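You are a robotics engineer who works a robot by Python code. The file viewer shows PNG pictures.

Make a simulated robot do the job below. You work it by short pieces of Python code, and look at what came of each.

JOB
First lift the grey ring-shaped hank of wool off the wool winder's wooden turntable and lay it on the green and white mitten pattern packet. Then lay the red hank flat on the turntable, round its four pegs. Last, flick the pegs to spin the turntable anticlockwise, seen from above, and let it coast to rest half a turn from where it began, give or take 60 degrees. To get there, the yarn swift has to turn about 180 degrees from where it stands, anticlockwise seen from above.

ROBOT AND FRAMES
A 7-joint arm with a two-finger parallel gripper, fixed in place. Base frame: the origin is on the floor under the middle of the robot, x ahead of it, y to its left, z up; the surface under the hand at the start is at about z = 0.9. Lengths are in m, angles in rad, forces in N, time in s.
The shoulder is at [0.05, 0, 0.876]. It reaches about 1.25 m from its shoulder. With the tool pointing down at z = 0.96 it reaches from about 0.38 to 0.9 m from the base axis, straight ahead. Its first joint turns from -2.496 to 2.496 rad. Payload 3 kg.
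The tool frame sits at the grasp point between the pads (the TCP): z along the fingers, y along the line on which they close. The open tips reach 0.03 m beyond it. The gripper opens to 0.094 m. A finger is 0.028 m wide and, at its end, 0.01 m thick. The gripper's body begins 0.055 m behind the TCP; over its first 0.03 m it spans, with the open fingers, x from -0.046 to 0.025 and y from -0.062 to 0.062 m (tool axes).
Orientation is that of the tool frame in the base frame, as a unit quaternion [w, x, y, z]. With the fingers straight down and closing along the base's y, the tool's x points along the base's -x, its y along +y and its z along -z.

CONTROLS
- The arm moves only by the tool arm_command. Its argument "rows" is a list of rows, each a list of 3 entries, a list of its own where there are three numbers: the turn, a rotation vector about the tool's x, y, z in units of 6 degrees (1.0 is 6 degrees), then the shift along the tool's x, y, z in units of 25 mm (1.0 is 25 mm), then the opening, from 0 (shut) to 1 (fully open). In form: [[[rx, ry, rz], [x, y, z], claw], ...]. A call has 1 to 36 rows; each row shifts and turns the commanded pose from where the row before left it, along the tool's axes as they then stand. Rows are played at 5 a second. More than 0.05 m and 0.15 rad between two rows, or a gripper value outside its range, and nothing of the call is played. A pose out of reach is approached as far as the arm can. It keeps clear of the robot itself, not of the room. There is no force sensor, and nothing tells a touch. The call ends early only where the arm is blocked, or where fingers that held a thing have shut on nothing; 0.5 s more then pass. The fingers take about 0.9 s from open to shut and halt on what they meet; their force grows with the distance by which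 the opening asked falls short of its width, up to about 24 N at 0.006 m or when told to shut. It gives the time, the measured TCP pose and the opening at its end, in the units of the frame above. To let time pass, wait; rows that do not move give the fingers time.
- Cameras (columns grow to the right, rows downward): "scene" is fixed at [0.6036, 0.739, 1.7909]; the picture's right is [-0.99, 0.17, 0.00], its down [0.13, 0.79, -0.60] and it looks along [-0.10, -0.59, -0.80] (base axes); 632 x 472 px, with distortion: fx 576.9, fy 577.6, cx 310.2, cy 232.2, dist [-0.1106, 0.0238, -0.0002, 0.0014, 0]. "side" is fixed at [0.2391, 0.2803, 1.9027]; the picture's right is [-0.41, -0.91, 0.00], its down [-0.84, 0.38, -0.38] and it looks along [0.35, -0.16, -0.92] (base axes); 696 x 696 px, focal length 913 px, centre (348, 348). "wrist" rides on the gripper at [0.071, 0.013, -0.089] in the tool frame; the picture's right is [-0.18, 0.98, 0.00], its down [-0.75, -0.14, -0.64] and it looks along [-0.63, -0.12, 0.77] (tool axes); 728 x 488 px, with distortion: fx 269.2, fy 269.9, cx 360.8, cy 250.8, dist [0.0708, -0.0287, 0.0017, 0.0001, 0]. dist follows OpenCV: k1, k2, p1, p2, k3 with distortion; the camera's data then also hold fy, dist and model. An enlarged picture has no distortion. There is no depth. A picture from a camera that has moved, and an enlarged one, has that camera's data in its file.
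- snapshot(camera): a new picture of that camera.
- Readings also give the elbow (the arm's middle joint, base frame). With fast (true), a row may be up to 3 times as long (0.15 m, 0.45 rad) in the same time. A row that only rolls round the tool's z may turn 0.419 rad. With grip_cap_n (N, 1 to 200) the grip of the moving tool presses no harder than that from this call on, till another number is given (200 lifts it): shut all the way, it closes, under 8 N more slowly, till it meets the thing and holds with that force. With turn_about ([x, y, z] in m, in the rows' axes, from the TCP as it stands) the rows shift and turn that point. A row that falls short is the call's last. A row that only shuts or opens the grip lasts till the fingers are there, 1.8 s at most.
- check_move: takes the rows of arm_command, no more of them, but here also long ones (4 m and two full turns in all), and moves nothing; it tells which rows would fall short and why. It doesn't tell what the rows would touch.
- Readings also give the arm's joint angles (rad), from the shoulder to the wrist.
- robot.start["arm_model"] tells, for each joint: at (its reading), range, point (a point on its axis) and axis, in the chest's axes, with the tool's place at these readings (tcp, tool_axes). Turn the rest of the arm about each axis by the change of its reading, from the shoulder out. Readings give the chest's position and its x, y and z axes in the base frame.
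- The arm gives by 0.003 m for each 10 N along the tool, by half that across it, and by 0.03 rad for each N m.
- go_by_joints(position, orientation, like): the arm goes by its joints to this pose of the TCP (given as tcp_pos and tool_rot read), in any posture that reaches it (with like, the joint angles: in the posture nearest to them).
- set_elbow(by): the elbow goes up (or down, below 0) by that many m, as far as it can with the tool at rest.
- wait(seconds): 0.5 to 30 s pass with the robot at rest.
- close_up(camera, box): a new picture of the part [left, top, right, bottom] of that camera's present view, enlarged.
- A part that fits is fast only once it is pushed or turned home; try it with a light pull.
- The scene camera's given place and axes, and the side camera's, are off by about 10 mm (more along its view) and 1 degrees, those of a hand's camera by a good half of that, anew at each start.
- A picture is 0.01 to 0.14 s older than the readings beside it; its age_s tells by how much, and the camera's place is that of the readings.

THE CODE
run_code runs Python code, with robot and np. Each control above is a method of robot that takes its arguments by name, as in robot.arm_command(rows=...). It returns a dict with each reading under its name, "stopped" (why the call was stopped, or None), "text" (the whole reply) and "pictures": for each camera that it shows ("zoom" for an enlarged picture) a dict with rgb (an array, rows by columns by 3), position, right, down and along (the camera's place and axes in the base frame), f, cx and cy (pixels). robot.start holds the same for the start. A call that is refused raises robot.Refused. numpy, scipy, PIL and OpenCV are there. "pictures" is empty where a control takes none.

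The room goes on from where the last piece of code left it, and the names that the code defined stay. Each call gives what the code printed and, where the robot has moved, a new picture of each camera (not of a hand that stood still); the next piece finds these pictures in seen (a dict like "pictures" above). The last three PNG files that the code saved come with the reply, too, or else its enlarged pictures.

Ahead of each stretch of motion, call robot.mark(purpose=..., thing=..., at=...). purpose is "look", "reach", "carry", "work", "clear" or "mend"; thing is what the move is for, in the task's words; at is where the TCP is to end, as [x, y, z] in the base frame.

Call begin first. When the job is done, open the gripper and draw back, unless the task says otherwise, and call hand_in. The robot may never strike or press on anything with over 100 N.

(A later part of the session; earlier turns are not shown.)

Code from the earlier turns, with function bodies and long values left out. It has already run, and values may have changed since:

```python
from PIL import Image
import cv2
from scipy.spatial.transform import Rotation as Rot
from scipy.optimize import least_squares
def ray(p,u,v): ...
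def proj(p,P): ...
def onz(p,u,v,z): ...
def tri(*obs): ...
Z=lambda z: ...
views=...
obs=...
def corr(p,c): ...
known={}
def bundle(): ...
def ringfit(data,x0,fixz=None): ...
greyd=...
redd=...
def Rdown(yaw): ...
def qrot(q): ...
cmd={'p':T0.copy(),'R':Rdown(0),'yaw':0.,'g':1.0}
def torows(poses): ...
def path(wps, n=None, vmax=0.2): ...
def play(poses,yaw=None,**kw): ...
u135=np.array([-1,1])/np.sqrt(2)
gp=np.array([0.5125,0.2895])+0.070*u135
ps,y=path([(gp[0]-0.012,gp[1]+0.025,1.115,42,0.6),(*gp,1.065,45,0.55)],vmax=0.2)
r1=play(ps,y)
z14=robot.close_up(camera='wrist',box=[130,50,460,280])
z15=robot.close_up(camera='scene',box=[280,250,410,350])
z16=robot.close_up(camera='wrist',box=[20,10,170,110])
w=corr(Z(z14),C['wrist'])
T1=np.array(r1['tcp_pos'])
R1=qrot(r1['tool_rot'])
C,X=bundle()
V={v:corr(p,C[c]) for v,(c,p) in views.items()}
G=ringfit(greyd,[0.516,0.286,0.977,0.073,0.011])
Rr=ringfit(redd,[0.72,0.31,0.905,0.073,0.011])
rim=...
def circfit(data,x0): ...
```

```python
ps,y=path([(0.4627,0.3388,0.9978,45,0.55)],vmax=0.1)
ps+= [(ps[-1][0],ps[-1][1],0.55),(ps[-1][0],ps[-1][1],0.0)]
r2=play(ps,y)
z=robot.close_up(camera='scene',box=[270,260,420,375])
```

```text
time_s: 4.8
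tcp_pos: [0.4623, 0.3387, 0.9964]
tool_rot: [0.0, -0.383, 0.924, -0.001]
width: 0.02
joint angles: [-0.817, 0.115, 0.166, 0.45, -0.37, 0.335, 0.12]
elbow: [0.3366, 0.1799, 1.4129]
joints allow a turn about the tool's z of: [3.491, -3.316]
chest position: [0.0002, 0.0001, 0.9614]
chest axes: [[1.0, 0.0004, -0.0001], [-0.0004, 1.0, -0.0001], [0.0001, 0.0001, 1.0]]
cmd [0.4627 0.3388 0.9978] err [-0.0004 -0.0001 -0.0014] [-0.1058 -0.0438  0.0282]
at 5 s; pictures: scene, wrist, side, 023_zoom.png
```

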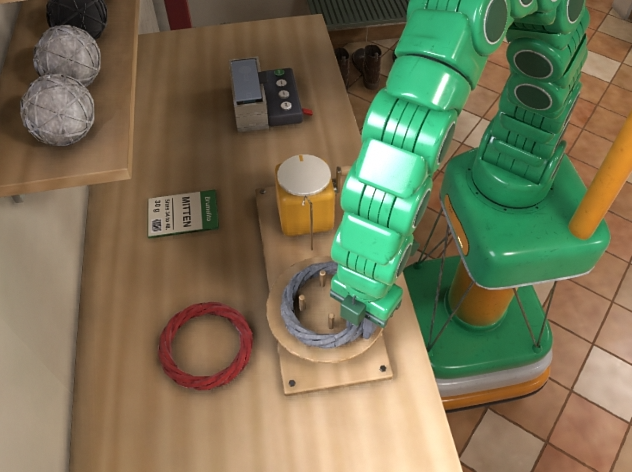

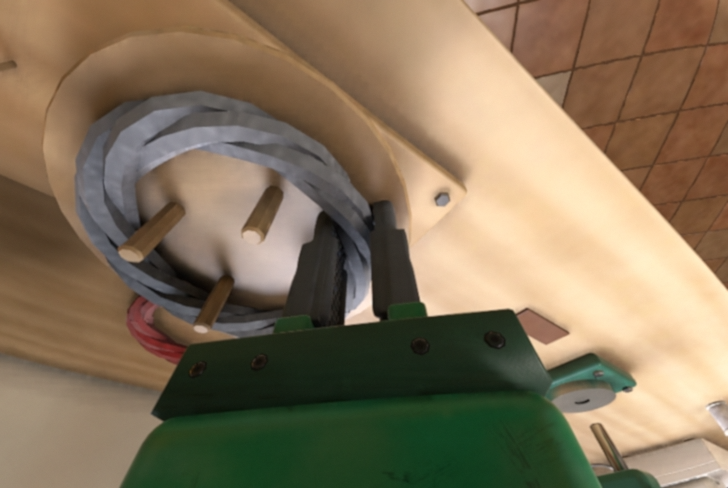

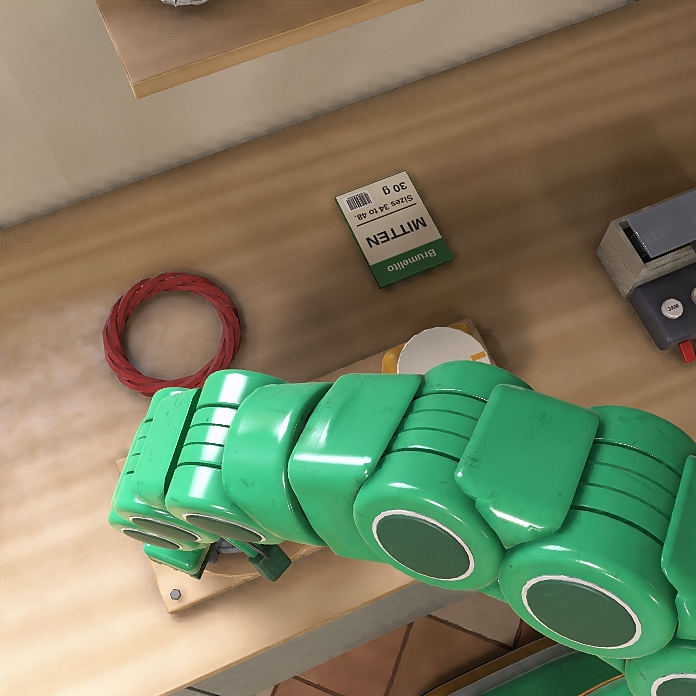

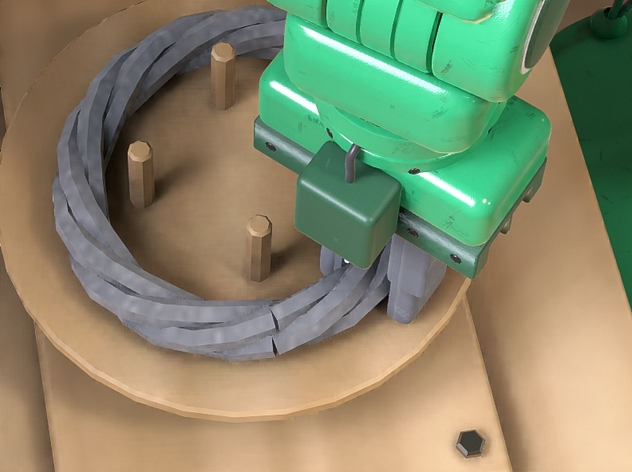

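```python
pkc=np.array([0.7505,-0.0005]); pk=pkc+0.07*u135
robot.mark(purpose='carry',thing='grey hank to the mitten pattern packet',at=[float(pk[0]),float(pk[1]),0.938])
ps,y=path([(0.4627,0.3388,1.068,45,0.0)],vmax=0.1)
r3=play(ps,y)
z17=robot.close_up(camera='scene',box=[260,220,410,340])
z18=robot.close_up(camera='wrist',box=[50,70,440,350])
```

```text
time_s: 6.2
tcp_pos: [0.4621, 0.3387, 1.0674]
tool_rot: [0.001, -0.383, 0.924, 0.0]
width: 0.015
joint angles: [-0.848, 0.094, 0.168, 0.414, -0.347, 0.403, 0.093]
elbow: [0.3126, 0.1594, 1.4478]
joints allow a turn about the tool's z of: [3.491, -3.316]
chest position: [0.0003, 0.0001, 0.9614]
chest axes: [[1.0, 0.0004, -0.0001], [-0.0004, 1.0, -0.0001], [0.0001, 0.0001, 1.0]]
cmd [0.4627 0.3388 1.068 ] err [-0.0006 -0.0001 -0.0006] [ 0.0438 -0.1058  0.0282]
at 6 s; pictures: scene, wrist, side, 026_zoom.png, 027_zoom.png
```

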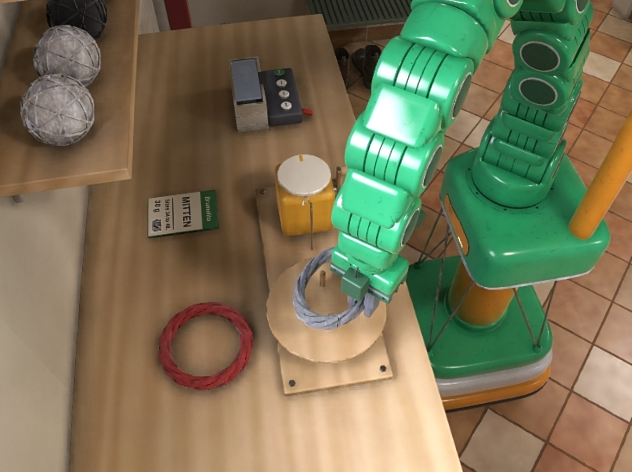

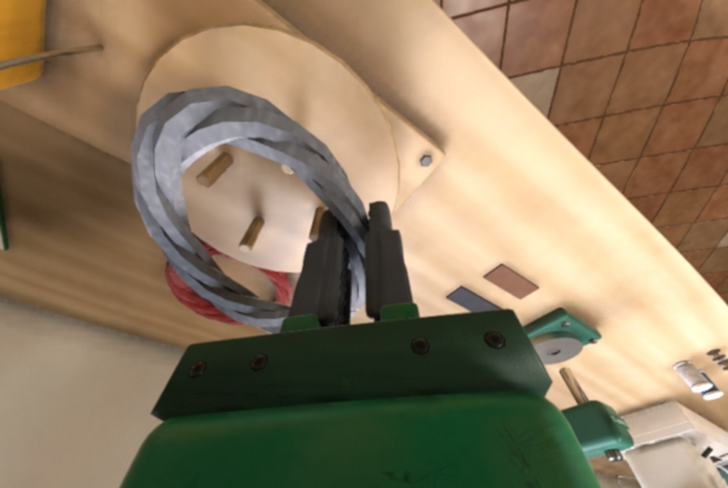

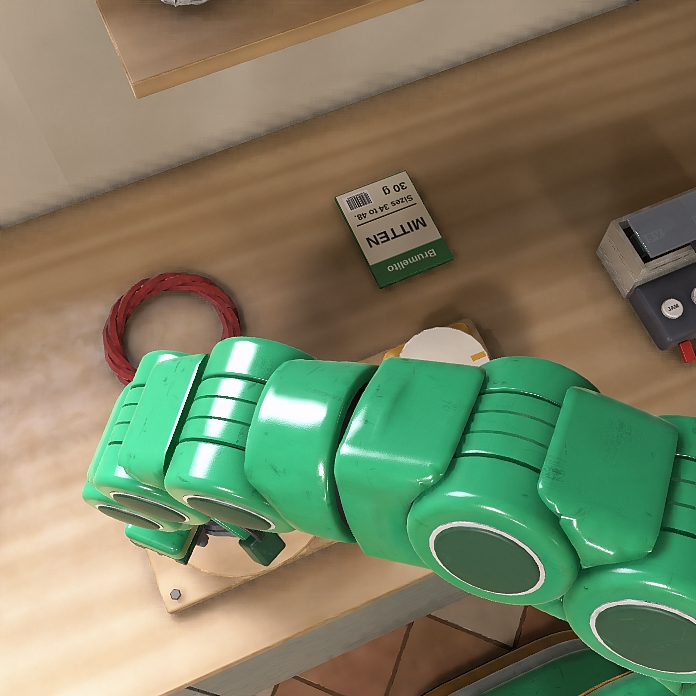

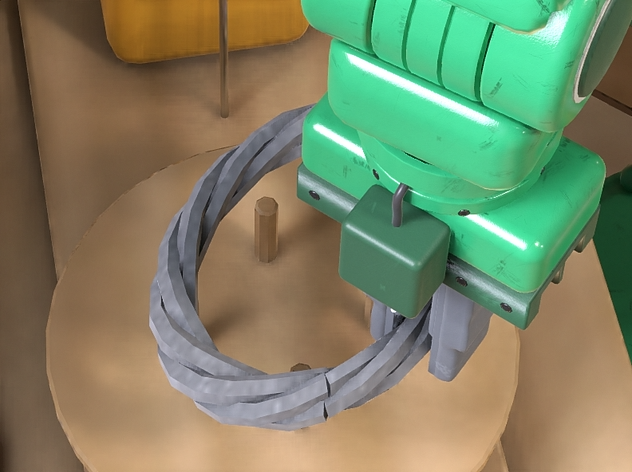

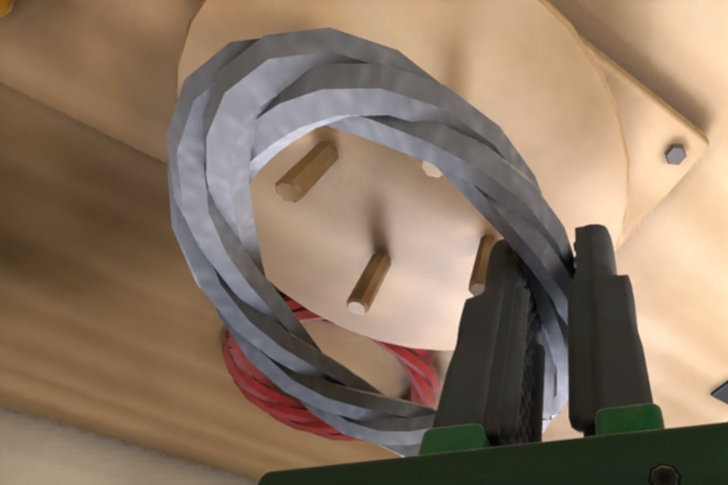

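```python
def ringpts(x,Rm=0.07,n=720):
    th=np.linspace(0,2*np.pi,n,endpoint=False)
    return x[:3]+Rot.from_rotvec([x[3],x[4],0]).apply(np.stack([Rm*np.cos(th),Rm*np.sin(th),0*th],1))
def ring3(data,x0,rt=0.0108):
    rays=[ray(p,*uv) for p,pts in data for uv in pts]
    def res(x):
        P=ringpts(x);r=[]
        for o,d in rays:
            D=P-o;r.append(np.linalg.norm(D-np.outer(D@d,d),axis=1).min()-rt)
        return np.array(r)
    s=least_squares(res,np.array(x0,float),x_scale=[.01,.01,.01,.1,.1]);return s.x,np.std(s.fun)
cs=lambda z:corr(Z(z),C['scene']);cw=lambda z:corr(Z(z),C['wrist']);cd=lambda z:corr(Z(z),C['side'])
d=[(cs(z17),[(283,112),(230,150),(190,195),(160,250),(150,320),(165,378),(225,422),(290,430),(360,406),(410,372),(295,162),(262,177),(225,218),(199,270),(200,315),(225,355),(270,373),(330,367),(380,338)]),
(cw(z18),[(168,140),(185,80),(232,42),(330,28),(400,52),(497,125),(540,195),(173,225),(225,325),(285,393),(360,440),(251,180),(275,155),(325,125),(380,146),(450,180),(495,230),(262,265),(322,350),(385,397)])]
x,e=ring3(d,[0.505,0.29,1.03,0.1,0.1]);print(x,e,np.degrees(np.linalg.norm(x[3:])))
P=ringpts(x);print('lowest',P[P[:,2].argmin()],'highest',P[P[:,2].argmax()])
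T3=np.array(r3['tcp_pos']);R3=qrot(r3['tool_rot']);Pt=R3.inv().apply(P-T3)
print('centre tool',R3.inv().apply(x[:3]-T3))
print(Pt[(np.abs(Pt[:,0])<0.015)&(np.abs(Pt[:,1])<0.03)][::6])
```

```text
[0.5026 0.3028 1.0491 0.2776 0.1861] 0.0042863182199714515 19.149686888821602
lowest [0.5395 0.248  1.0261] highest [0.4656 0.3576 1.072 ]
centre tool [-0.0032 -0.054   0.0184]
[[-0.0147  0.0111 -0.0046]
 [-0.011   0.0117 -0.0046]
 [-0.0074  0.0121 -0.0045]
 [-0.0037  0.0123 -0.0043]
 [-0.0001  0.0123 -0.0041]
 [ 0.0036  0.0121 -0.0038]
 [ 0.0072  0.0118 -0.0034]
 [ 0.0108  0.0112 -0.003 ]
 [ 0.0144  0.0105 -0.0025]]
at 6 s; pictures: none, as the robot has not moved
```

```python
def ring3(data,x0,rt=0.0108):
    rays=[(*ray(p,*uv),sg) for p,out,inn in data for sg,pts in((1,out),(-1,inn)) for uv in pts]
    def res(x):
        P=ringpts(x,n=1440);r=[];n=Rot.from_rotvec([x[3],x[4],0]).apply([0,0,1])
        for o,d,sg in rays:
            D=P-o;m=np.linalg.norm(D-np.outer(D@d,d),axis=1).min()
            h=o+d*((x[:3]-o)@n)/(d@n)
            r.append(np.sign(np.linalg.norm(h-x[:3])-0.07)*m-sg*rt)
        return np.array(r)
    s=least_squares(res,np.array(x0,float),x_scale=[.01,.01,.01,.1,.1]);return s.x,np.std(s.fun)
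d2=[(d[0][0],d[0][1][:10],d[0][1][10:]),(d[1][0],d[1][1][:11],d[1][1][11:])]
def report(x,e,r):
    print(x,e,'tilt',np.degrees(np.linalg.norm(x[3:])))
    P=ringpts(x);print('lowest',P[P[:,2].argmin()],'highest',P[P[:,2].argmax()])
    T=np.array(r['tcp_pos']);R=qrot(r['tool_rot']);Pt=R.inv().apply(P-T)
    print('centre tool',R.inv().apply(x[:3]-T),'normal tool',R.inv().apply(Rot.from_rotvec([x[3],x[4],0]).apply([0,0,1])))
    print(Pt[(np.abs(Pt[:,0])<0.015)&(np.abs(Pt[:,1])<0.03)][::8])
x,e=ring3(d2,[0.505,0.29,1.02,0.2,0.2]);report(x,e,r3)
def overlay(ps,P,name):
    ims=[]
    for p in ps:
        im=np.ascontiguousarray(p['rgb']).copy()
        for uv in proj(p,P): cv2.circle(im,tuple(np.clip(uv,-999,9999).astype(int).tolist()),1,(255,0,255),-1)
        ims.append(cv2.resize(im,(int(im.shape[1]*480/im.shape[0]),480)))
    Image.fromarray(np.hstack(ims)).save(name)
overlay([cs(z17),cw(z18)],ringpts(x,n=120),'ov.png')
```

```text
[0.4939 0.3093 1.0626 0.267  0.2726] 0.0036829235076426773 tilt 21.859824935910392
lowest [0.5402 0.2638 1.0365] highest [0.4475 0.3549 1.0887]
centre tool [-0.0017 -0.0432  0.0048] normal tool [-0.0054 -0.373  -0.9278]
[[-0.0146  0.0206 -0.0208]
 [-0.0097  0.0213 -0.0211]
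 [-0.0049  0.0217 -0.0212]
 [ 0.      0.0217 -0.0213]
 [ 0.0049  0.0214 -0.0212]
 [ 0.0097  0.0208 -0.021 ]
 [ 0.0145  0.0199 -0.0207]]
at 6 s; pictures: ov.png
```

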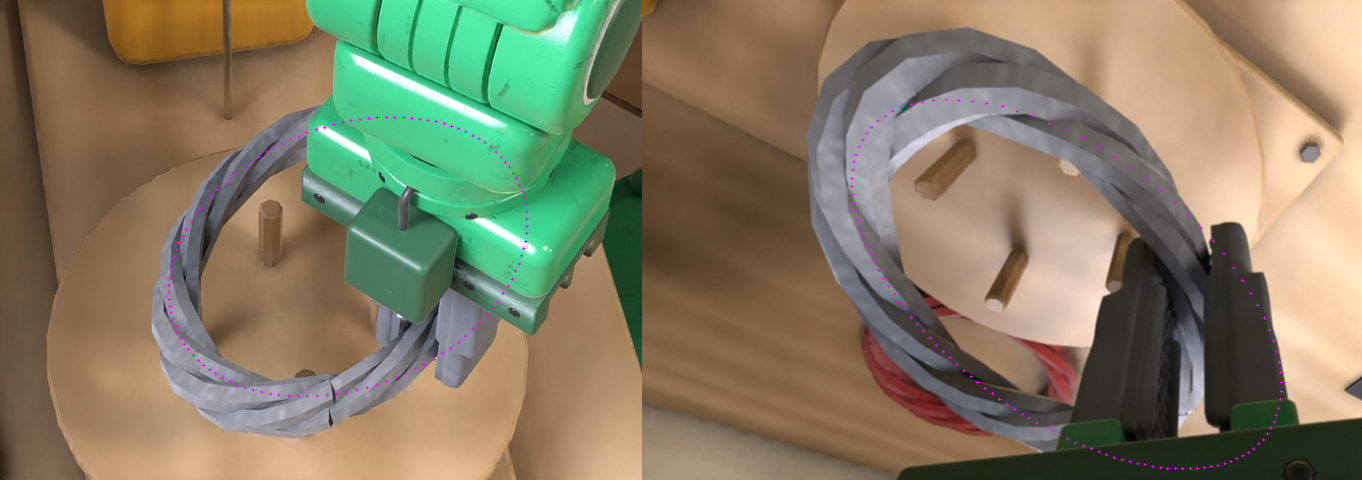

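```python
sol=[]
g0=T3+R3.apply([0,0,0.021])
for a in(-0.5,-0.2,0.1,0.4):
  for b in(-0.3,0,0.3):
    rv=a*np.array([.707,.707,0])+b*np.array([-.707,.707,0])
    c=g0+Rot.from_rotvec(rv).apply([.0495,-.0495,0])
    x,e=ring3(d2,[*c,*rv[:2]]);sol.append((e,x));print(a,b,x,e)
e,x=min(sol,key=lambda t:t[0]);report(x,e,r3)
overlay([cs(z17),cw(z18)],ringpts(x,n=120),'ov.png')
```

```text
-0.5 -0.3 [ 0.5103  0.2975  1.0019 -0.3696 -0.9958] 0.008335936743408474
-0.5 0 [ 0.4942  0.2966  1.0301 -1.1227 -0.5049] 0.007132601124068898
-0.5 0.3 [ 0.4946  0.2963  1.0289 -1.1151 -0.5138] 0.007112688418917692
-0.2 -0.3 [0.4939 0.3093 1.0626 0.2671 0.2724] 0.0036829214166563605
-0.2 0 [0.494  0.3091 1.0623 0.2673 0.272 ] 0.0036889983826042523
-0.2 0.3 [0.4939 0.3093 1.0626 0.2672 0.2723] 0.003682882483242799
0.1 -0.3 [0.494  0.3091 1.0622 0.2674 0.2718] 0.003689071088303005
0.1 0 [0.494  0.3091 1.0623 0.2673 0.272 ] 0.0036890157213413603
0.1 0.3 [0.4939 0.3093 1.0626 0.267  0.2726] 0.0036827811293313243
0.4 -0.3 [0.494  0.3091 1.0623 0.2673 0.272 ] 0.0036888035897221535
0.4 0 [0.494  0.3091 1.0623 0.2674 0.2719] 0.0036886128022454987
0.4 0.3 [0.494  0.3091 1.0623 0.2674 0.272 ] 0.003688710481780277
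[0.4939 0.3093 1.0626 0.267  0.2726] 0.0036827811293313243 tilt 21.861365738098378
lowest [0.5402 0.2638 1.0365] highest [0.4476 0.3549 1.0887]
centre tool [-0.0017 -0.0432  0.0048] normal tool [-0.0054 -0.3731 -0.9278]
[[-0.0146  0.0206 -0.0208]
 [-0.0097  0.0213 -0.0211]
 [-0.0049  0.0217 -0.0212]
 [ 0.      0.0217 -0.0213]
 [ 0.0049  0.0214 -0.0212]
 [ 0.0097  0.0208 -0.021 ]
 [ 0.0145  0.0199 -0.0207]]
at 6 s; pictures: ov.png
```

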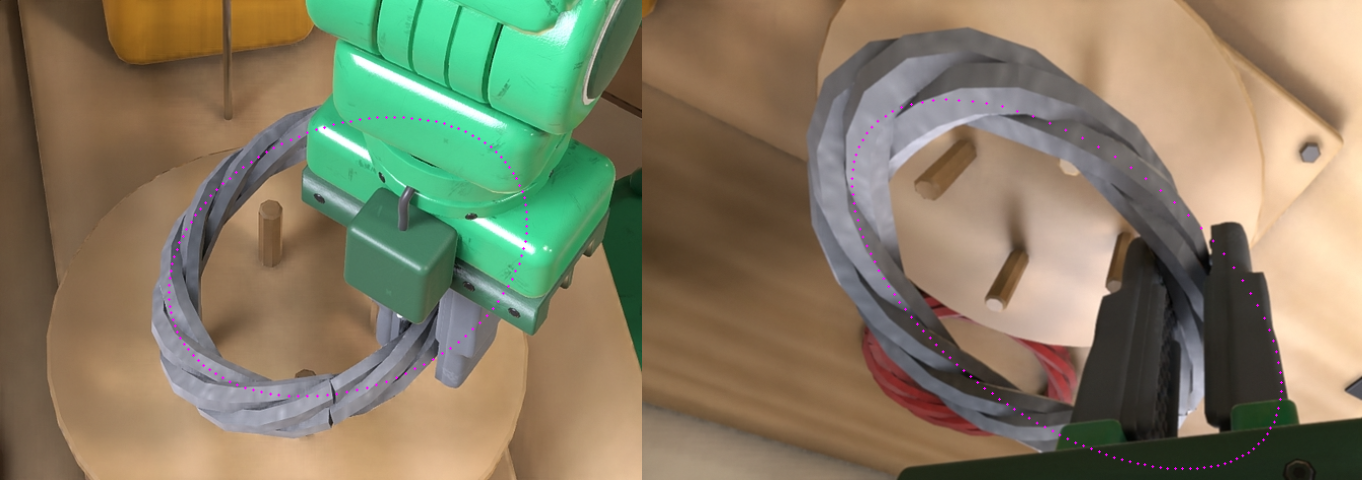

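```python
def curve(q,n=480):
    th=np.linspace(0,2*np.pi,n,endpoint=False)
    Bm=np.stack([np.ones(n)]+[f(k*th) for k in(1,2,3) for f in(np.cos,np.sin)],1)
    return Bm@q.reshape(7,3)
def curvefit(data,c0,grip=None,rt=0.0108):
    rays=[(*ray(p,*uv),sg) for p,out,inn in data for sg,pts in((1,out),(-1,inn)) for uv in pts]
    q0=np.zeros((7,3));q0[0]=c0;q0[1]=[-.0495,.0495,0];q0[2]=[-.0495,-.0495,0]
    def res(q):
        P=curve(q);Tn=np.roll(P,-1,0)-np.roll(P,1,0);r=[]
        for o,d,sg in rays:
            D=P-o;E=D-np.outer(D@d,d);i=np.linalg.norm(E,axis=1).argmin()
            nn=np.cross(d,Tn[i]);nn/=np.linalg.norm(nn)
            r.append((-E[i]@nn-sg*rt)/0.001)
        sp=np.linalg.norm(Tn,axis=1)[::20]/(4*np.pi/480)
        r+=list((sp-0.07)/0.004)+list(q[9:15]/0.01)+list(q[15:]/0.002)
        if grip is not None: r+=list((P[0]-grip)/[0.002,0.002,0.004])
        return np.array(r)
    s=least_squares(res,q0.ravel(),x_scale=0.01);return s.x,np.sqrt(np.mean(s.fun[:len(rays)]**2))
q,e=curvefit(d2,[0.505,0.29,1.04],g0);print(q.reshape(7,3),e)
P=curve(q);print(P[::40]);print('len',np.linalg.norm(np.diff(P,axis=0),axis=1).sum())
overlay([cs(z17),cw(z18)],curve(q,120),'ov.png')
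```

```text
[[ 0.5011  0.3113  1.0528]
 [-0.045   0.0281  0.0034]
 [-0.0357 -0.0623 -0.0202]
 [ 0.0039 -0.0003 -0.0042]
 [ 0.0017  0.0024 -0.0092]
 [ 0.0027 -0.0014 -0.0024]
 [ 0.0023  0.0033 -0.001 ]] 1.7642951361518553
[[0.4626 0.3378 1.0497]
 [0.4499 0.3097 1.0345]
 [0.4444 0.275  1.0335]
 [0.4591 0.246  1.0378]
 [0.4919 0.24   1.0413]
 [0.525  0.2569 1.0446]
 [0.5474 0.2844 1.0476]
 [0.559  0.3168 1.0509]
 [0.5567 0.352  1.0603]
 [0.5352 0.3772 1.0762]
 [0.5034 0.3788 1.0845]
 [0.4781 0.3614 1.0729]]
len 0.42466878277353287
at 6 s; pictures: ov.png
```

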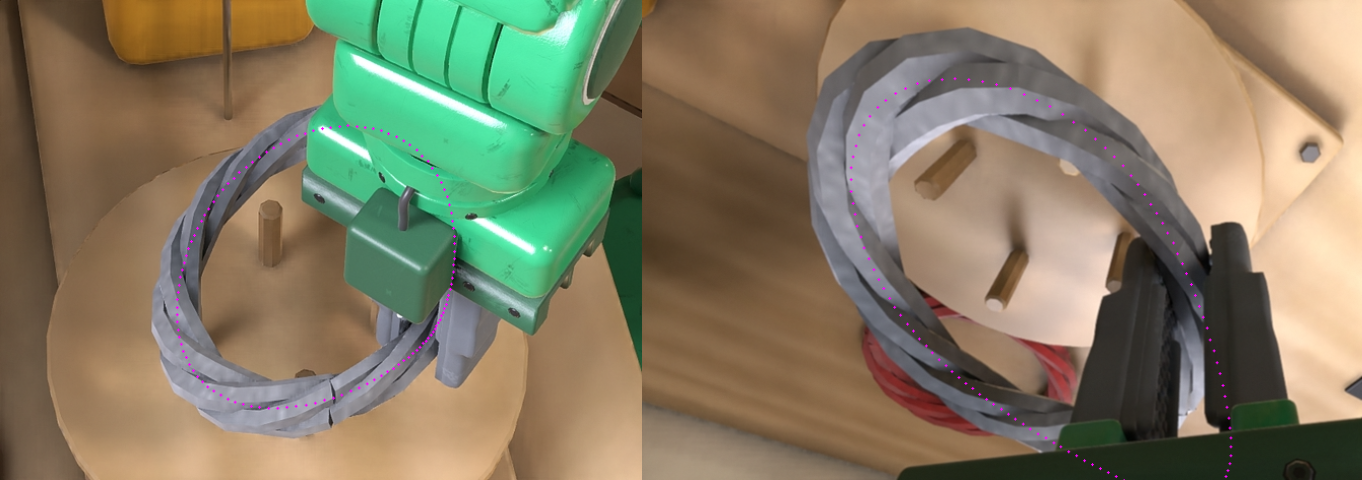

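```python
def sqM(x):
    a=np.array([np.cos(x[6]),np.sin(x[6]),0]);return Rot.from_rotvec([x[3],x[4],0]).as_matrix()@(np.diag([x[7],x[7],x[7]])+(x[5]-x[7])*np.outer(a,a))
th_=np.linspace(0,2*np.pi,1440,endpoint=False);P0=0.07*np.stack([np.cos(th_),np.sin(th_),0*th_],1)
def sqpts(x,k=1): return x[:3]+P0[::k]@sqM(x).T
def sqfit(data,x0,rt=0.0108):
    rays=[(*ray(p,*uv),sg) for p,out,inn in data for sg,pts in((1,out),(-1,inn)) for uv in pts]
    def res(x):
        Mi=np.linalg.inv(sqM(x));r=[]
        for o,d,sg in rays:
            o=Mi@(o-x[:3]);d=Mi@d;d=d/np.linalg.norm(d)
            D=P0-o;m=np.linalg.norm(D-np.outer(D@d,d),axis=1).min();h=o-d*o[2]/d[2]
            r.append(np.sign(np.linalg.norm(h)-0.07)*m-sg*rt)
        return np.array(r)
    s=least_squares(res,np.array(x0,float),x_scale=[.01,.01,.01,.1,.1,.1,.1,.1]);return s.x,np.sqrt(np.mean(s.fun**2))
x,e=sqfit(d2,[0.5,0.3,1.045,0,0,0.8,np.radians(135),1]);print(x,e,np.degrees(x[[3,4,6]]))
P=sqpts(x);print(P[:,2].min(),P[:,2].max());Pt=R3.inv().apply(P-T3);print(Pt[(np.abs(Pt[:,0])<0.015)&(np.abs(Pt[:,1])<0.03)][::8])
overlay([cs(z17),cw(z18)],sqpts(x,12),'ov.png')
```

```text
[ 0.4991  0.3037  1.0488  0.0049 -0.0067  0.7077  2.3654  1.0158] 0.0007103789402778952 [  0.2809  -0.3814 135.5259]
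1.0482207748169834 1.0493887869908576
[[-0.0149 -0.0022  0.0186]
 [-0.0124 -0.0019  0.0186]
 [-0.01   -0.0017  0.0186]
 [-0.0075 -0.0015  0.0186]
 [-0.005  -0.0014  0.0186]
 [-0.0025 -0.0014  0.0187]
 [-0.     -0.0014  0.0187]
 [ 0.0024 -0.0015  0.0187]
 [ 0.0049 -0.0016  0.0187]
 [ 0.0074 -0.0018  0.0187]
 [ 0.0098 -0.002   0.0187]
 [ 0.0123 -0.0024  0.0187]
 [ 0.0147 -0.0027  0.0188]]
at 6 s; pictures: ov.png
```

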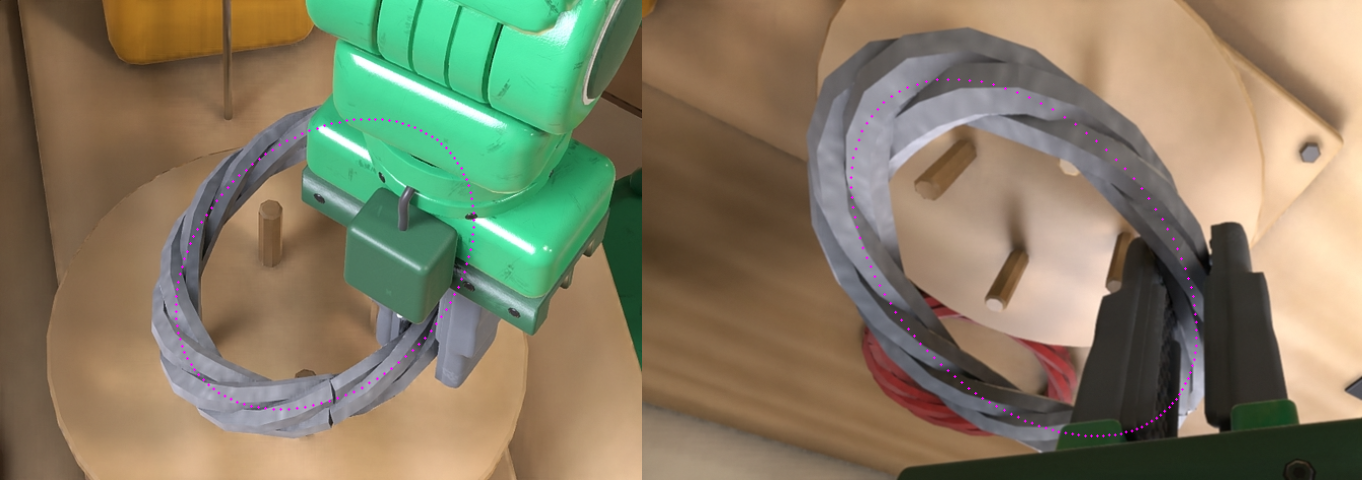

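```python
ps,y=path([(0.575,0.285,1.06,45,0),(0.675,0.135,1.01,45,0),(pk[0]+0.002,pk[1]-0.002,0.965,45,0)],vmax=0.18)
cen=np.array([p[0][:2] for p in ps])-0.07*u135
print(len(ps),np.linalg.norm(cen-[0.525,0.14],axis=1).min())
r4=play(ps,y,grip_cap_n=9)
z19=robot.close_up(camera='scene',box=[115,150,275,270])
z20=robot.close_up(camera='wrist',box=[30,70,440,350])
z21=robot.close_up(camera='side',box=[290,120,500,330])
```

```text
14 0.13530891025035655
time_s: 9.4
tcp_pos: [0.7025, 0.0475, 0.9649]
tool_rot: [-0.001, -0.383, 0.924, 0.001]
width: 0.014
joint angles: [-0.539, 0.195, 0.398, 0.3, -0.674, 0.419, -0.522]
elbow: [0.4734, -0.0151, 1.335]
joints allow a turn about the tool's z of: [3.665, -2.443]
chest position: [0.0003, -0.0, 0.9614]
chest axes: [[1.0, 0.0004, -0.0001], [-0.0004, 1.0, 0.0], [0.0001, 0.0, 1.0]]
cmd [0.703 0.047 0.965] err [-0.0005  0.0005 -0.0001] [0.062  0.1497 0.0282]
at 9 s; pictures: scene, wrist, side, 030_zoom.png, 031_zoom.png, 032_zoom.png
```

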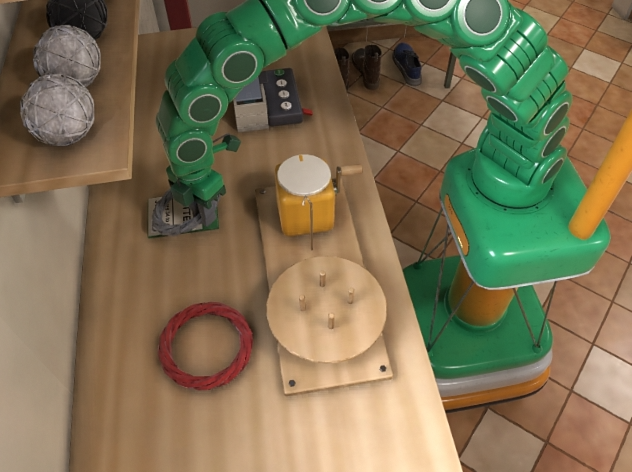

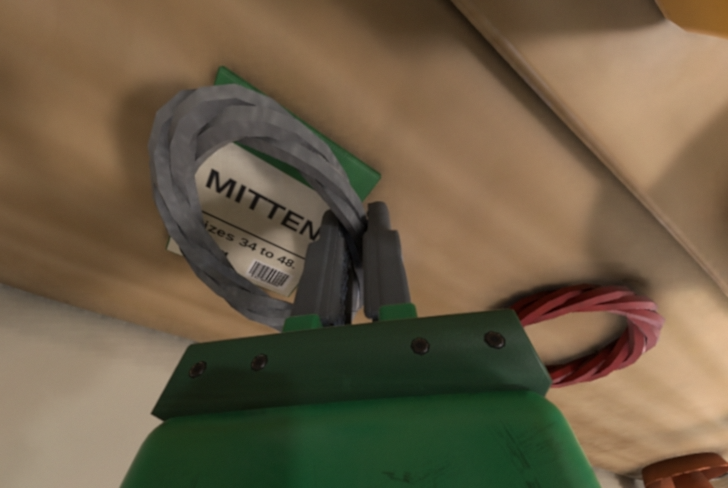

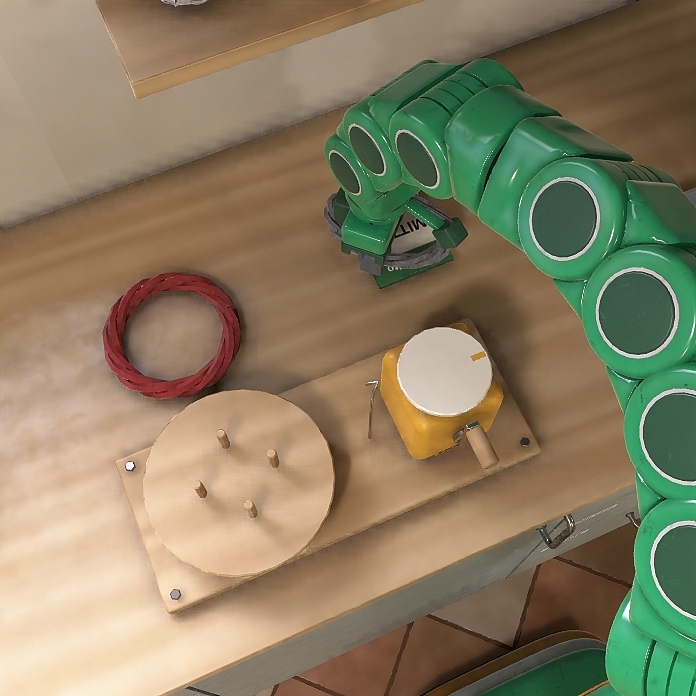

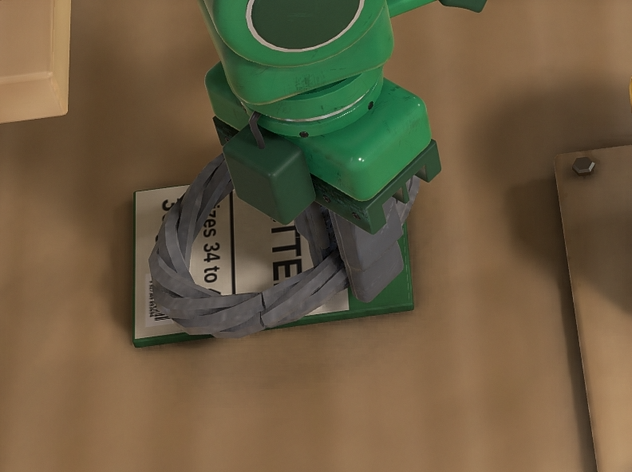

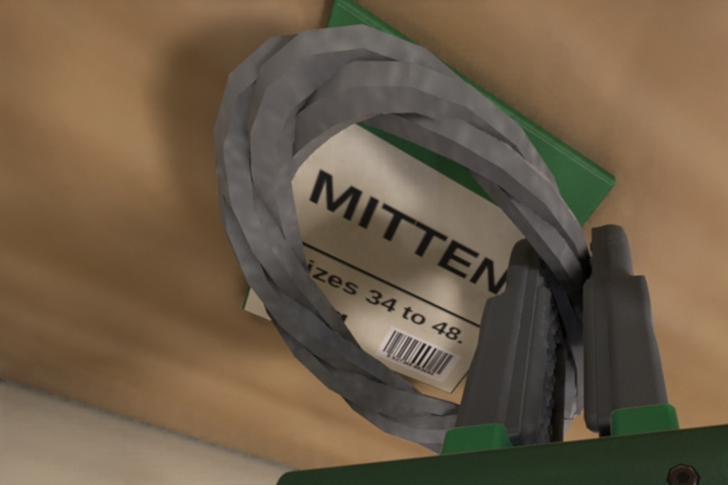

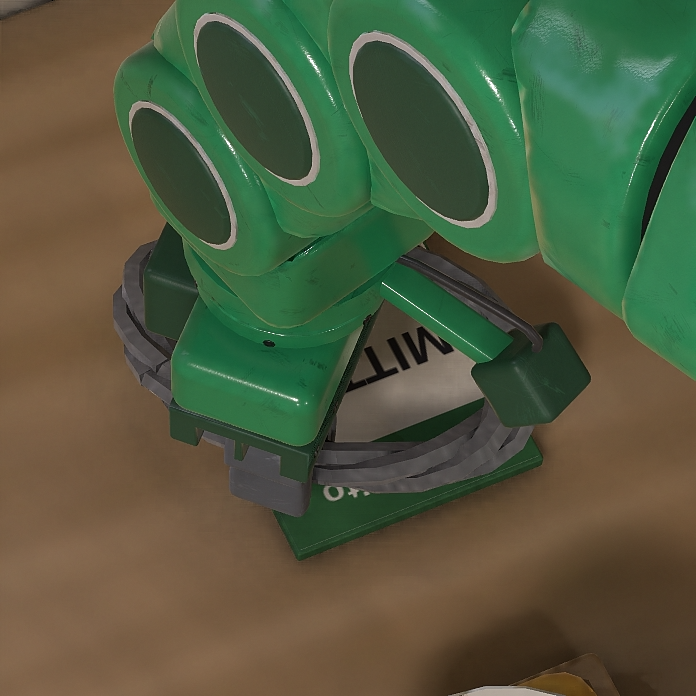

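```python
views['W7']=('wrist',Z(z20))
for n in['pk_g_l','pk_w_l','pk_w_r']: print(n,proj(cw(z20),X[n]))
obs['pk_g_l']['W7']=(611,182);obs['pk_w_l']['W7']=(450,391);obs['pk_w_r']['W7']=(244,309)
C,X=bundle()
V={v:corr(p,C[c]) for v,(c,p) in views.items()}
Rr=ringfit(redd,[0.72,0.31,0.905,0.073,0.011]);print(Rr)
d4=[(cs(z19),[(215,160),(170,207),(149,260),(155,305),(195,335),(235,337),(300,318),(345,290)],[(228,188),(195,237),(189,270),(205,291),(240,295),(290,280),(320,258)]),
(cw(z20),[(214,135),(229,75),(275,36),(360,24),(430,52),(520,125),(560,195),(220,220),(255,300),(310,370),(385,428)],[(291,180),(320,145),(360,124),(410,141),(470,175),(510,220),(305,255),(350,335),(410,384)])]
x,e=sqfit(d4,[0.735,0.015,0.945,0,0,0.7,np.radians(135),1]);print(x,e,np.degrees(x[[3,4,6]]))
z22=robot.close_up(camera='side',box=[120,370,360,610])
z23=robot.close_up(camera='scene',box=[255,240,405,400])
```

```text
pk_g_l [[610.3694 179.2588]]
pk_w_l [[449.1185 387.6587]]
pk_w_r [[244.6964 304.3926]]
boltnear [0.4361 0.395  0.919 ] {'A': [0.3, -0.1], 'B': [-0.4, 0.0], 'W1': [-0.6, -0.4], 'W5': [1.0, 0.3]}
boltfar [0.5861 0.3952 0.919 ] {'A': [0.1, -0.4], 'B': [0.3, 0.1], 'W1': [0.3, 0.6]}
p_near [0.4715 0.2898 1.0033] {'A': [-0.7, 0.0], 'B': [0.1, -0.4], 'W1': [0.1, 0.4], 'W2': [-0.7, -0.2], 'W5': [-0.0, 0.1]}
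p_right [0.5113 0.2496 1.0035] {'A': [-0.2, 0.3], 'B': [0.0, -0.2], 'W1': [-1.2, -1.1], 'W2': [-1.3, -0.1], 'W5': [0.2, 0.6], 'c15': [-0.6, 0.2]}
p_far [0.5516 0.2897 1.0036] {'A': [-0.3, 0.0], 'B': [0.2, 0.3], 'W5': [0.4, -0.6], 'c15': [-0.7, -0.9]}
p_left [0.5111 0.3297 1.0037] {'A': [0.9, 0.2], 'B': [-0.4, 0.4], 'c15': [0.2, 0.3]}
wirebase [0.5108 0.14   0.9148] {'s8': [-0.6, -1.7], 'c9': [1.0, 0.4], 'W2': [1.2, -2.4], 'W6': [-1.4, -0.5]}
wireapex [0.5193 0.13   1.059 ] {'s8': [0.1, -0.4], 'c9': [0.1, 0.7], 'W2': [-1.3, 0.2]}
wireend [0.5256 0.1406 1.0503] {'s8': [0.1, 0.2], 'c9': [-0.2, 0.2], 'W2': [-0.7, 0.4]}
mark [0.5112 0.022  1.0393] {'s8': [0.0, 0.1], 'c9': [0.2, -0.4], 'W2': [1.1, 0.1]}
boltnr [ 0.4362 -0.0155  0.919 ] {'s8': [0.6, 0.5], 'W2': [1.4, 1.2]}
pk_gw_r [ 0.7134 -0.0489  0.9044] {'s6': [0.4, -0.3], 'c7': [0.0, 0.2], 'W2': [1.0, -1.2]}
pk_g_r [ 0.6823 -0.049   0.9043] {'s6': [0.1, 1.0], 'c7': [-0.5, 0.0], 'W2': [-0.7, 1.9]}
pk_g_l [0.6822 0.049  0.9041] {'s6': [-0.2, 2.3], 'c7': [-0.8, -1.1], 'W2': [-0.7, 2.6], 'W7': [0.1, 0.4]}
pk_w_r [ 0.8199 -0.0486  0.9044] {'s6': [-0.7, -1.0], 'c7': [-0.0, -0.3], 'W7': [0.4, -0.9]}
pk_w_l [0.8196 0.0487 0.9043] {'s6': [-0.5, -0.7], 'c7': [0.6, 0.3], 'W7': [-0.3, -0.2]}
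pk_gw_l [0.7132 0.0482 0.9043] {'s6': [0.2, -0.2], 'c7': [0.1, 0.3]}
shelf [0.7535 0.2496 1.2806] {'s0': [-0.0, 0.2], 'c0': [-0.2, -0.1]}
tL1 [0.3551 0.4888 1.1754] {'W3': [0.0, 0.1]}
tL2 [0.3814 0.4892 1.176 ] {'W3': [-0.1, -0.2]}
tR1 [0.3546 0.5838 1.1755] {'W4': [-0.3, 0.2]}
tR2 [0.382  0.5835 1.1765] {'W4': [-0.3, -0.3]}
u1 [0.4539 0.3681 1.0349] {'c15': [0.3, -0.3]}
u2 [0.4918 0.3306 1.0354] {'c15': [0.5, -0.1]}
u3 [0.4719 0.3098 1.0363] {'W5': [0.5, -0.0]}
u4 [0.4347 0.3479 1.0355] {'W5': [0.2, 0.0]}
sd [0.001  0.0009 0.0018]
{'side': array([-0.0015,  0.0025,  0.0107,  0.0079, -0.0056, -0.0055]), 'scene': array([-0.0026,  0.0041, -0.0172, -0.0076, -0.0076,  0.0014]), 'wrist': array([ 0.003 , -0.0053, -0.0222, -0.0016, -0.0058,  0.    ])}
(array([0.7213, 0.3003, 0.9091, 0.07  , 0.0108]), np.float64(0.0008026333481310134))
[ 0.7352  0.015   0.9449 -0.0228  0.0163  0.6438  2.3331  1.0074] 0.0007655983109085431 [ -1.3086   0.9341 133.6751]
at 9 s; pictures: 034_zoom.png, 035_zoom.png
```

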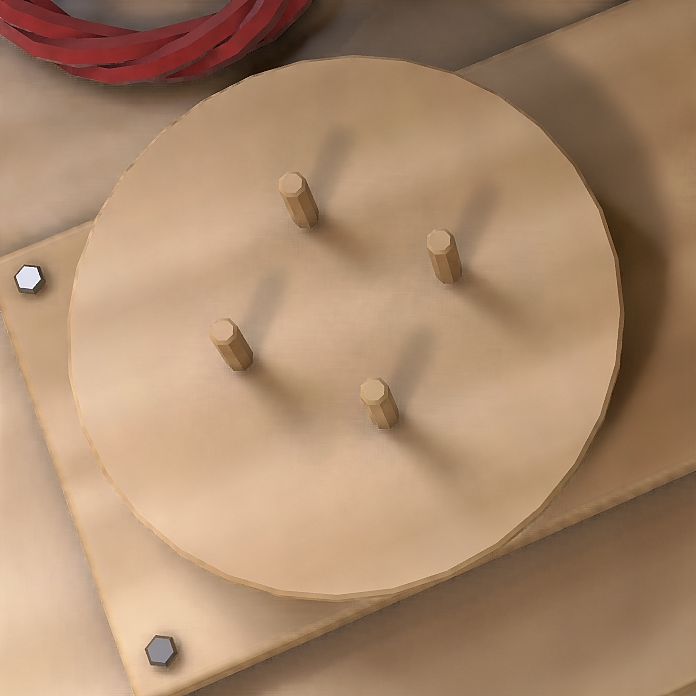

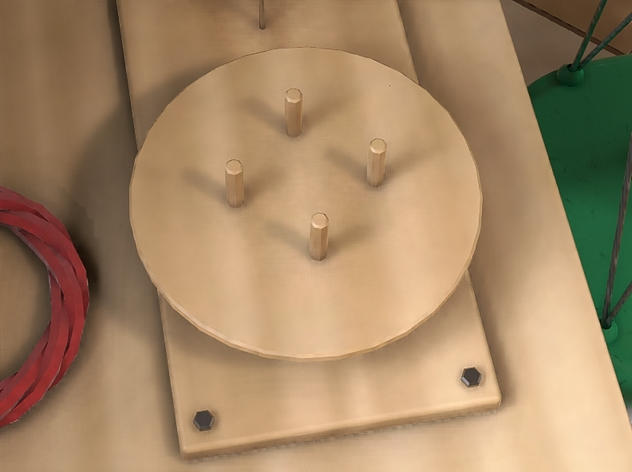

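```python
ps,y=path([(0.7045,0.046,0.9375,45,0)],n=3)
ps+=[ps[-1]]
r5=play(ps,y)
robot.mark(purpose='clear',thing='grey hank',at=[0.7045,0.046,0.99])
r5=play([(cmd['p'],cmd['R'],0.55)])
z=robot.close_up(camera='scene',box=[115,150,275,270])
```

```text
time_s: 10.5
tcp_pos: [0.7048, 0.046, 0.9368]
tool_rot: [0.0, -0.383, 0.924, 0.0]
width: 0.014
joint angles: [-0.525, 0.208, 0.4, 0.309, -0.677, 0.398, -0.517]
elbow: [0.4808, -0.0175, 1.3195]
joints allow a turn about the tool's z of: [3.665, -2.443]
chest position: [0.0003, -0.0, 0.9614]
chest axes: [[1.0, 0.0004, -0.0001], [-0.0004, 1.0, 0.0], [0.0001, 0.0, 1.0]]
cmd [0.7045 0.046  0.9375] err [ 0.0003  0.     -0.0007] [0.     0.     0.0282]
time_s: 11.2
tcp_pos: [0.7048, 0.0461, 0.9365]
tool_rot: [0.0, -0.383, 0.924, 0.0]
width: 0.0517
joint angles: [-0.525, 0.208, 0.4, 0.309, -0.677, 0.398, -0.517]
elbow: [0.4804, -0.016, 1.3191]
joints allow a turn about the tool's z of: [3.665, -2.443]
chest position: [0.0003, -0.0, 0.9614]
chest axes: [[1.0, 0.0004, -0.0001], [-0.0004, 1.0, 0.0], [0.0001, 0.0, 1.0]]
cmd [0.7045 0.046  0.9375] err [ 0.0003  0.0001 -0.001 ] [0.     0.     0.0282]
at 11 s; pictures: scene, wrist, side, 038_zoom.png
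```

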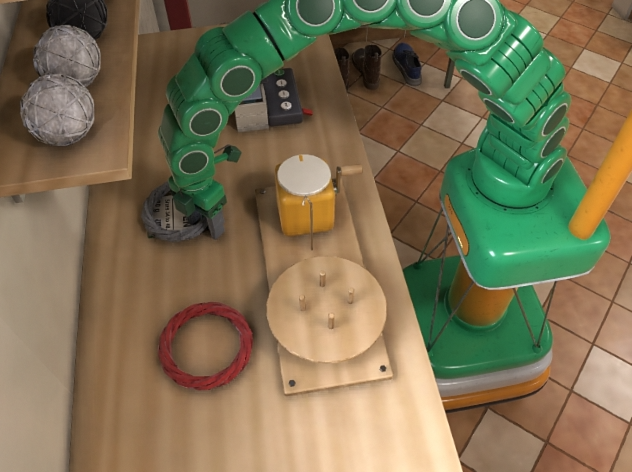

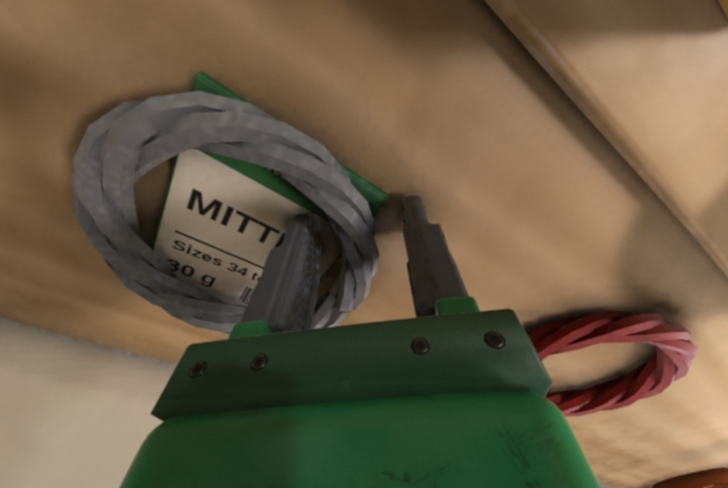

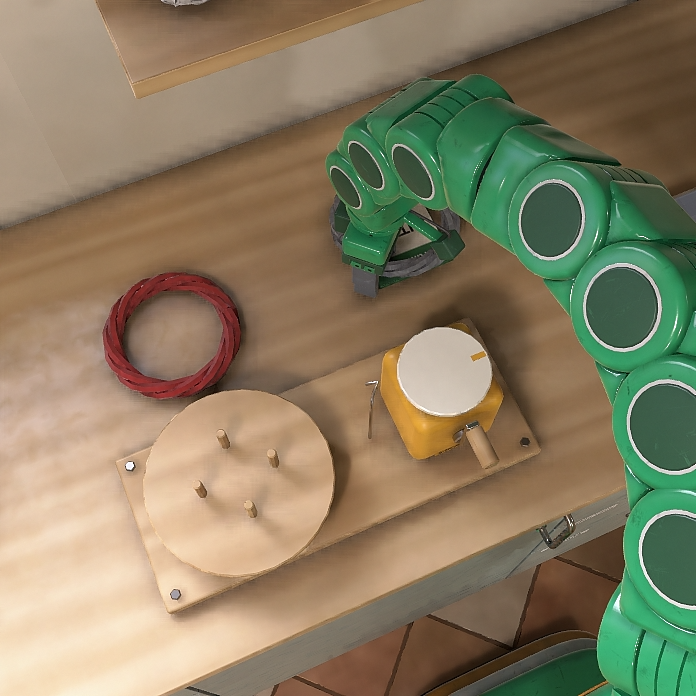

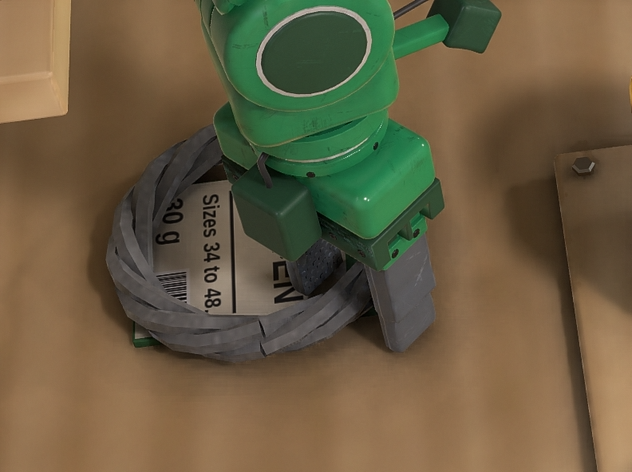

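```python
rp=np.array([0.7213,0.3003])+0.07*u135
robot.mark(purpose='reach',thing='red hank',at=[float(rp[0]),float(rp[1]),0.932])
ps,y=path([(0.7045,0.046,0.975,45,0.55),(0.695,0.10,1.005,45,0.55),(0.678,0.29,1.005,45,0.55),(*rp,0.98,45,0.55)],vmax=0.18)
print(np.array([p[0] for p in ps]))
r6=play(ps,y)
z24=robot.close_up(camera='wrist',box=[70,60,460,330])
z25=robot.close_up(camera='scene',box=[115,150,275,270])
z26=robot.close_up(camera='side',box=[290,120,500,330])
```

```text
[[0.7045 0.046  0.9513]
 [0.7045 0.046  0.9737]
 [0.7002 0.0685 0.9965]
 [0.6942 0.1062 1.005 ]
 [0.6905 0.1404 1.005 ]
 [0.6873 0.1763 1.005 ]
 [0.6844 0.2128 1.005 ]
 [0.6816 0.2491 1.005 ]
 [0.6786 0.2842 1.005 ]
 [0.6752 0.3175 0.9978]
 [0.6729 0.3391 0.986 ]
 [0.6718 0.3498 0.98  ]]
time_s: 14.2
tcp_pos: [0.6708, 0.3505, 0.979]
tool_rot: [0.0, -0.383, 0.924, 0.0]
width: 0.0517
joint angles: [-0.89, 0.26, 0.281, 0.232, -0.398, 0.456, -0.23]
elbow: [0.4609, 0.2166, 1.3276]
joints allow a turn about the tool's z of: [3.491, -2.618]
chest position: [0.0003, 0.0001, 0.9614]
chest axes: [[1.0, 0.0004, -0.0001], [-0.0004, 1.0, -0.0001], [0.0001, 0.0001, 1.0]]
cmd [0.6718 0.3498 0.98  ] err [-0.001   0.0007 -0.001 ] [0.     0.     0.0282]
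at 14 s; pictures: scene, wrist, side, 041_zoom.png, 042_zoom.png, 043_zoom.png
```

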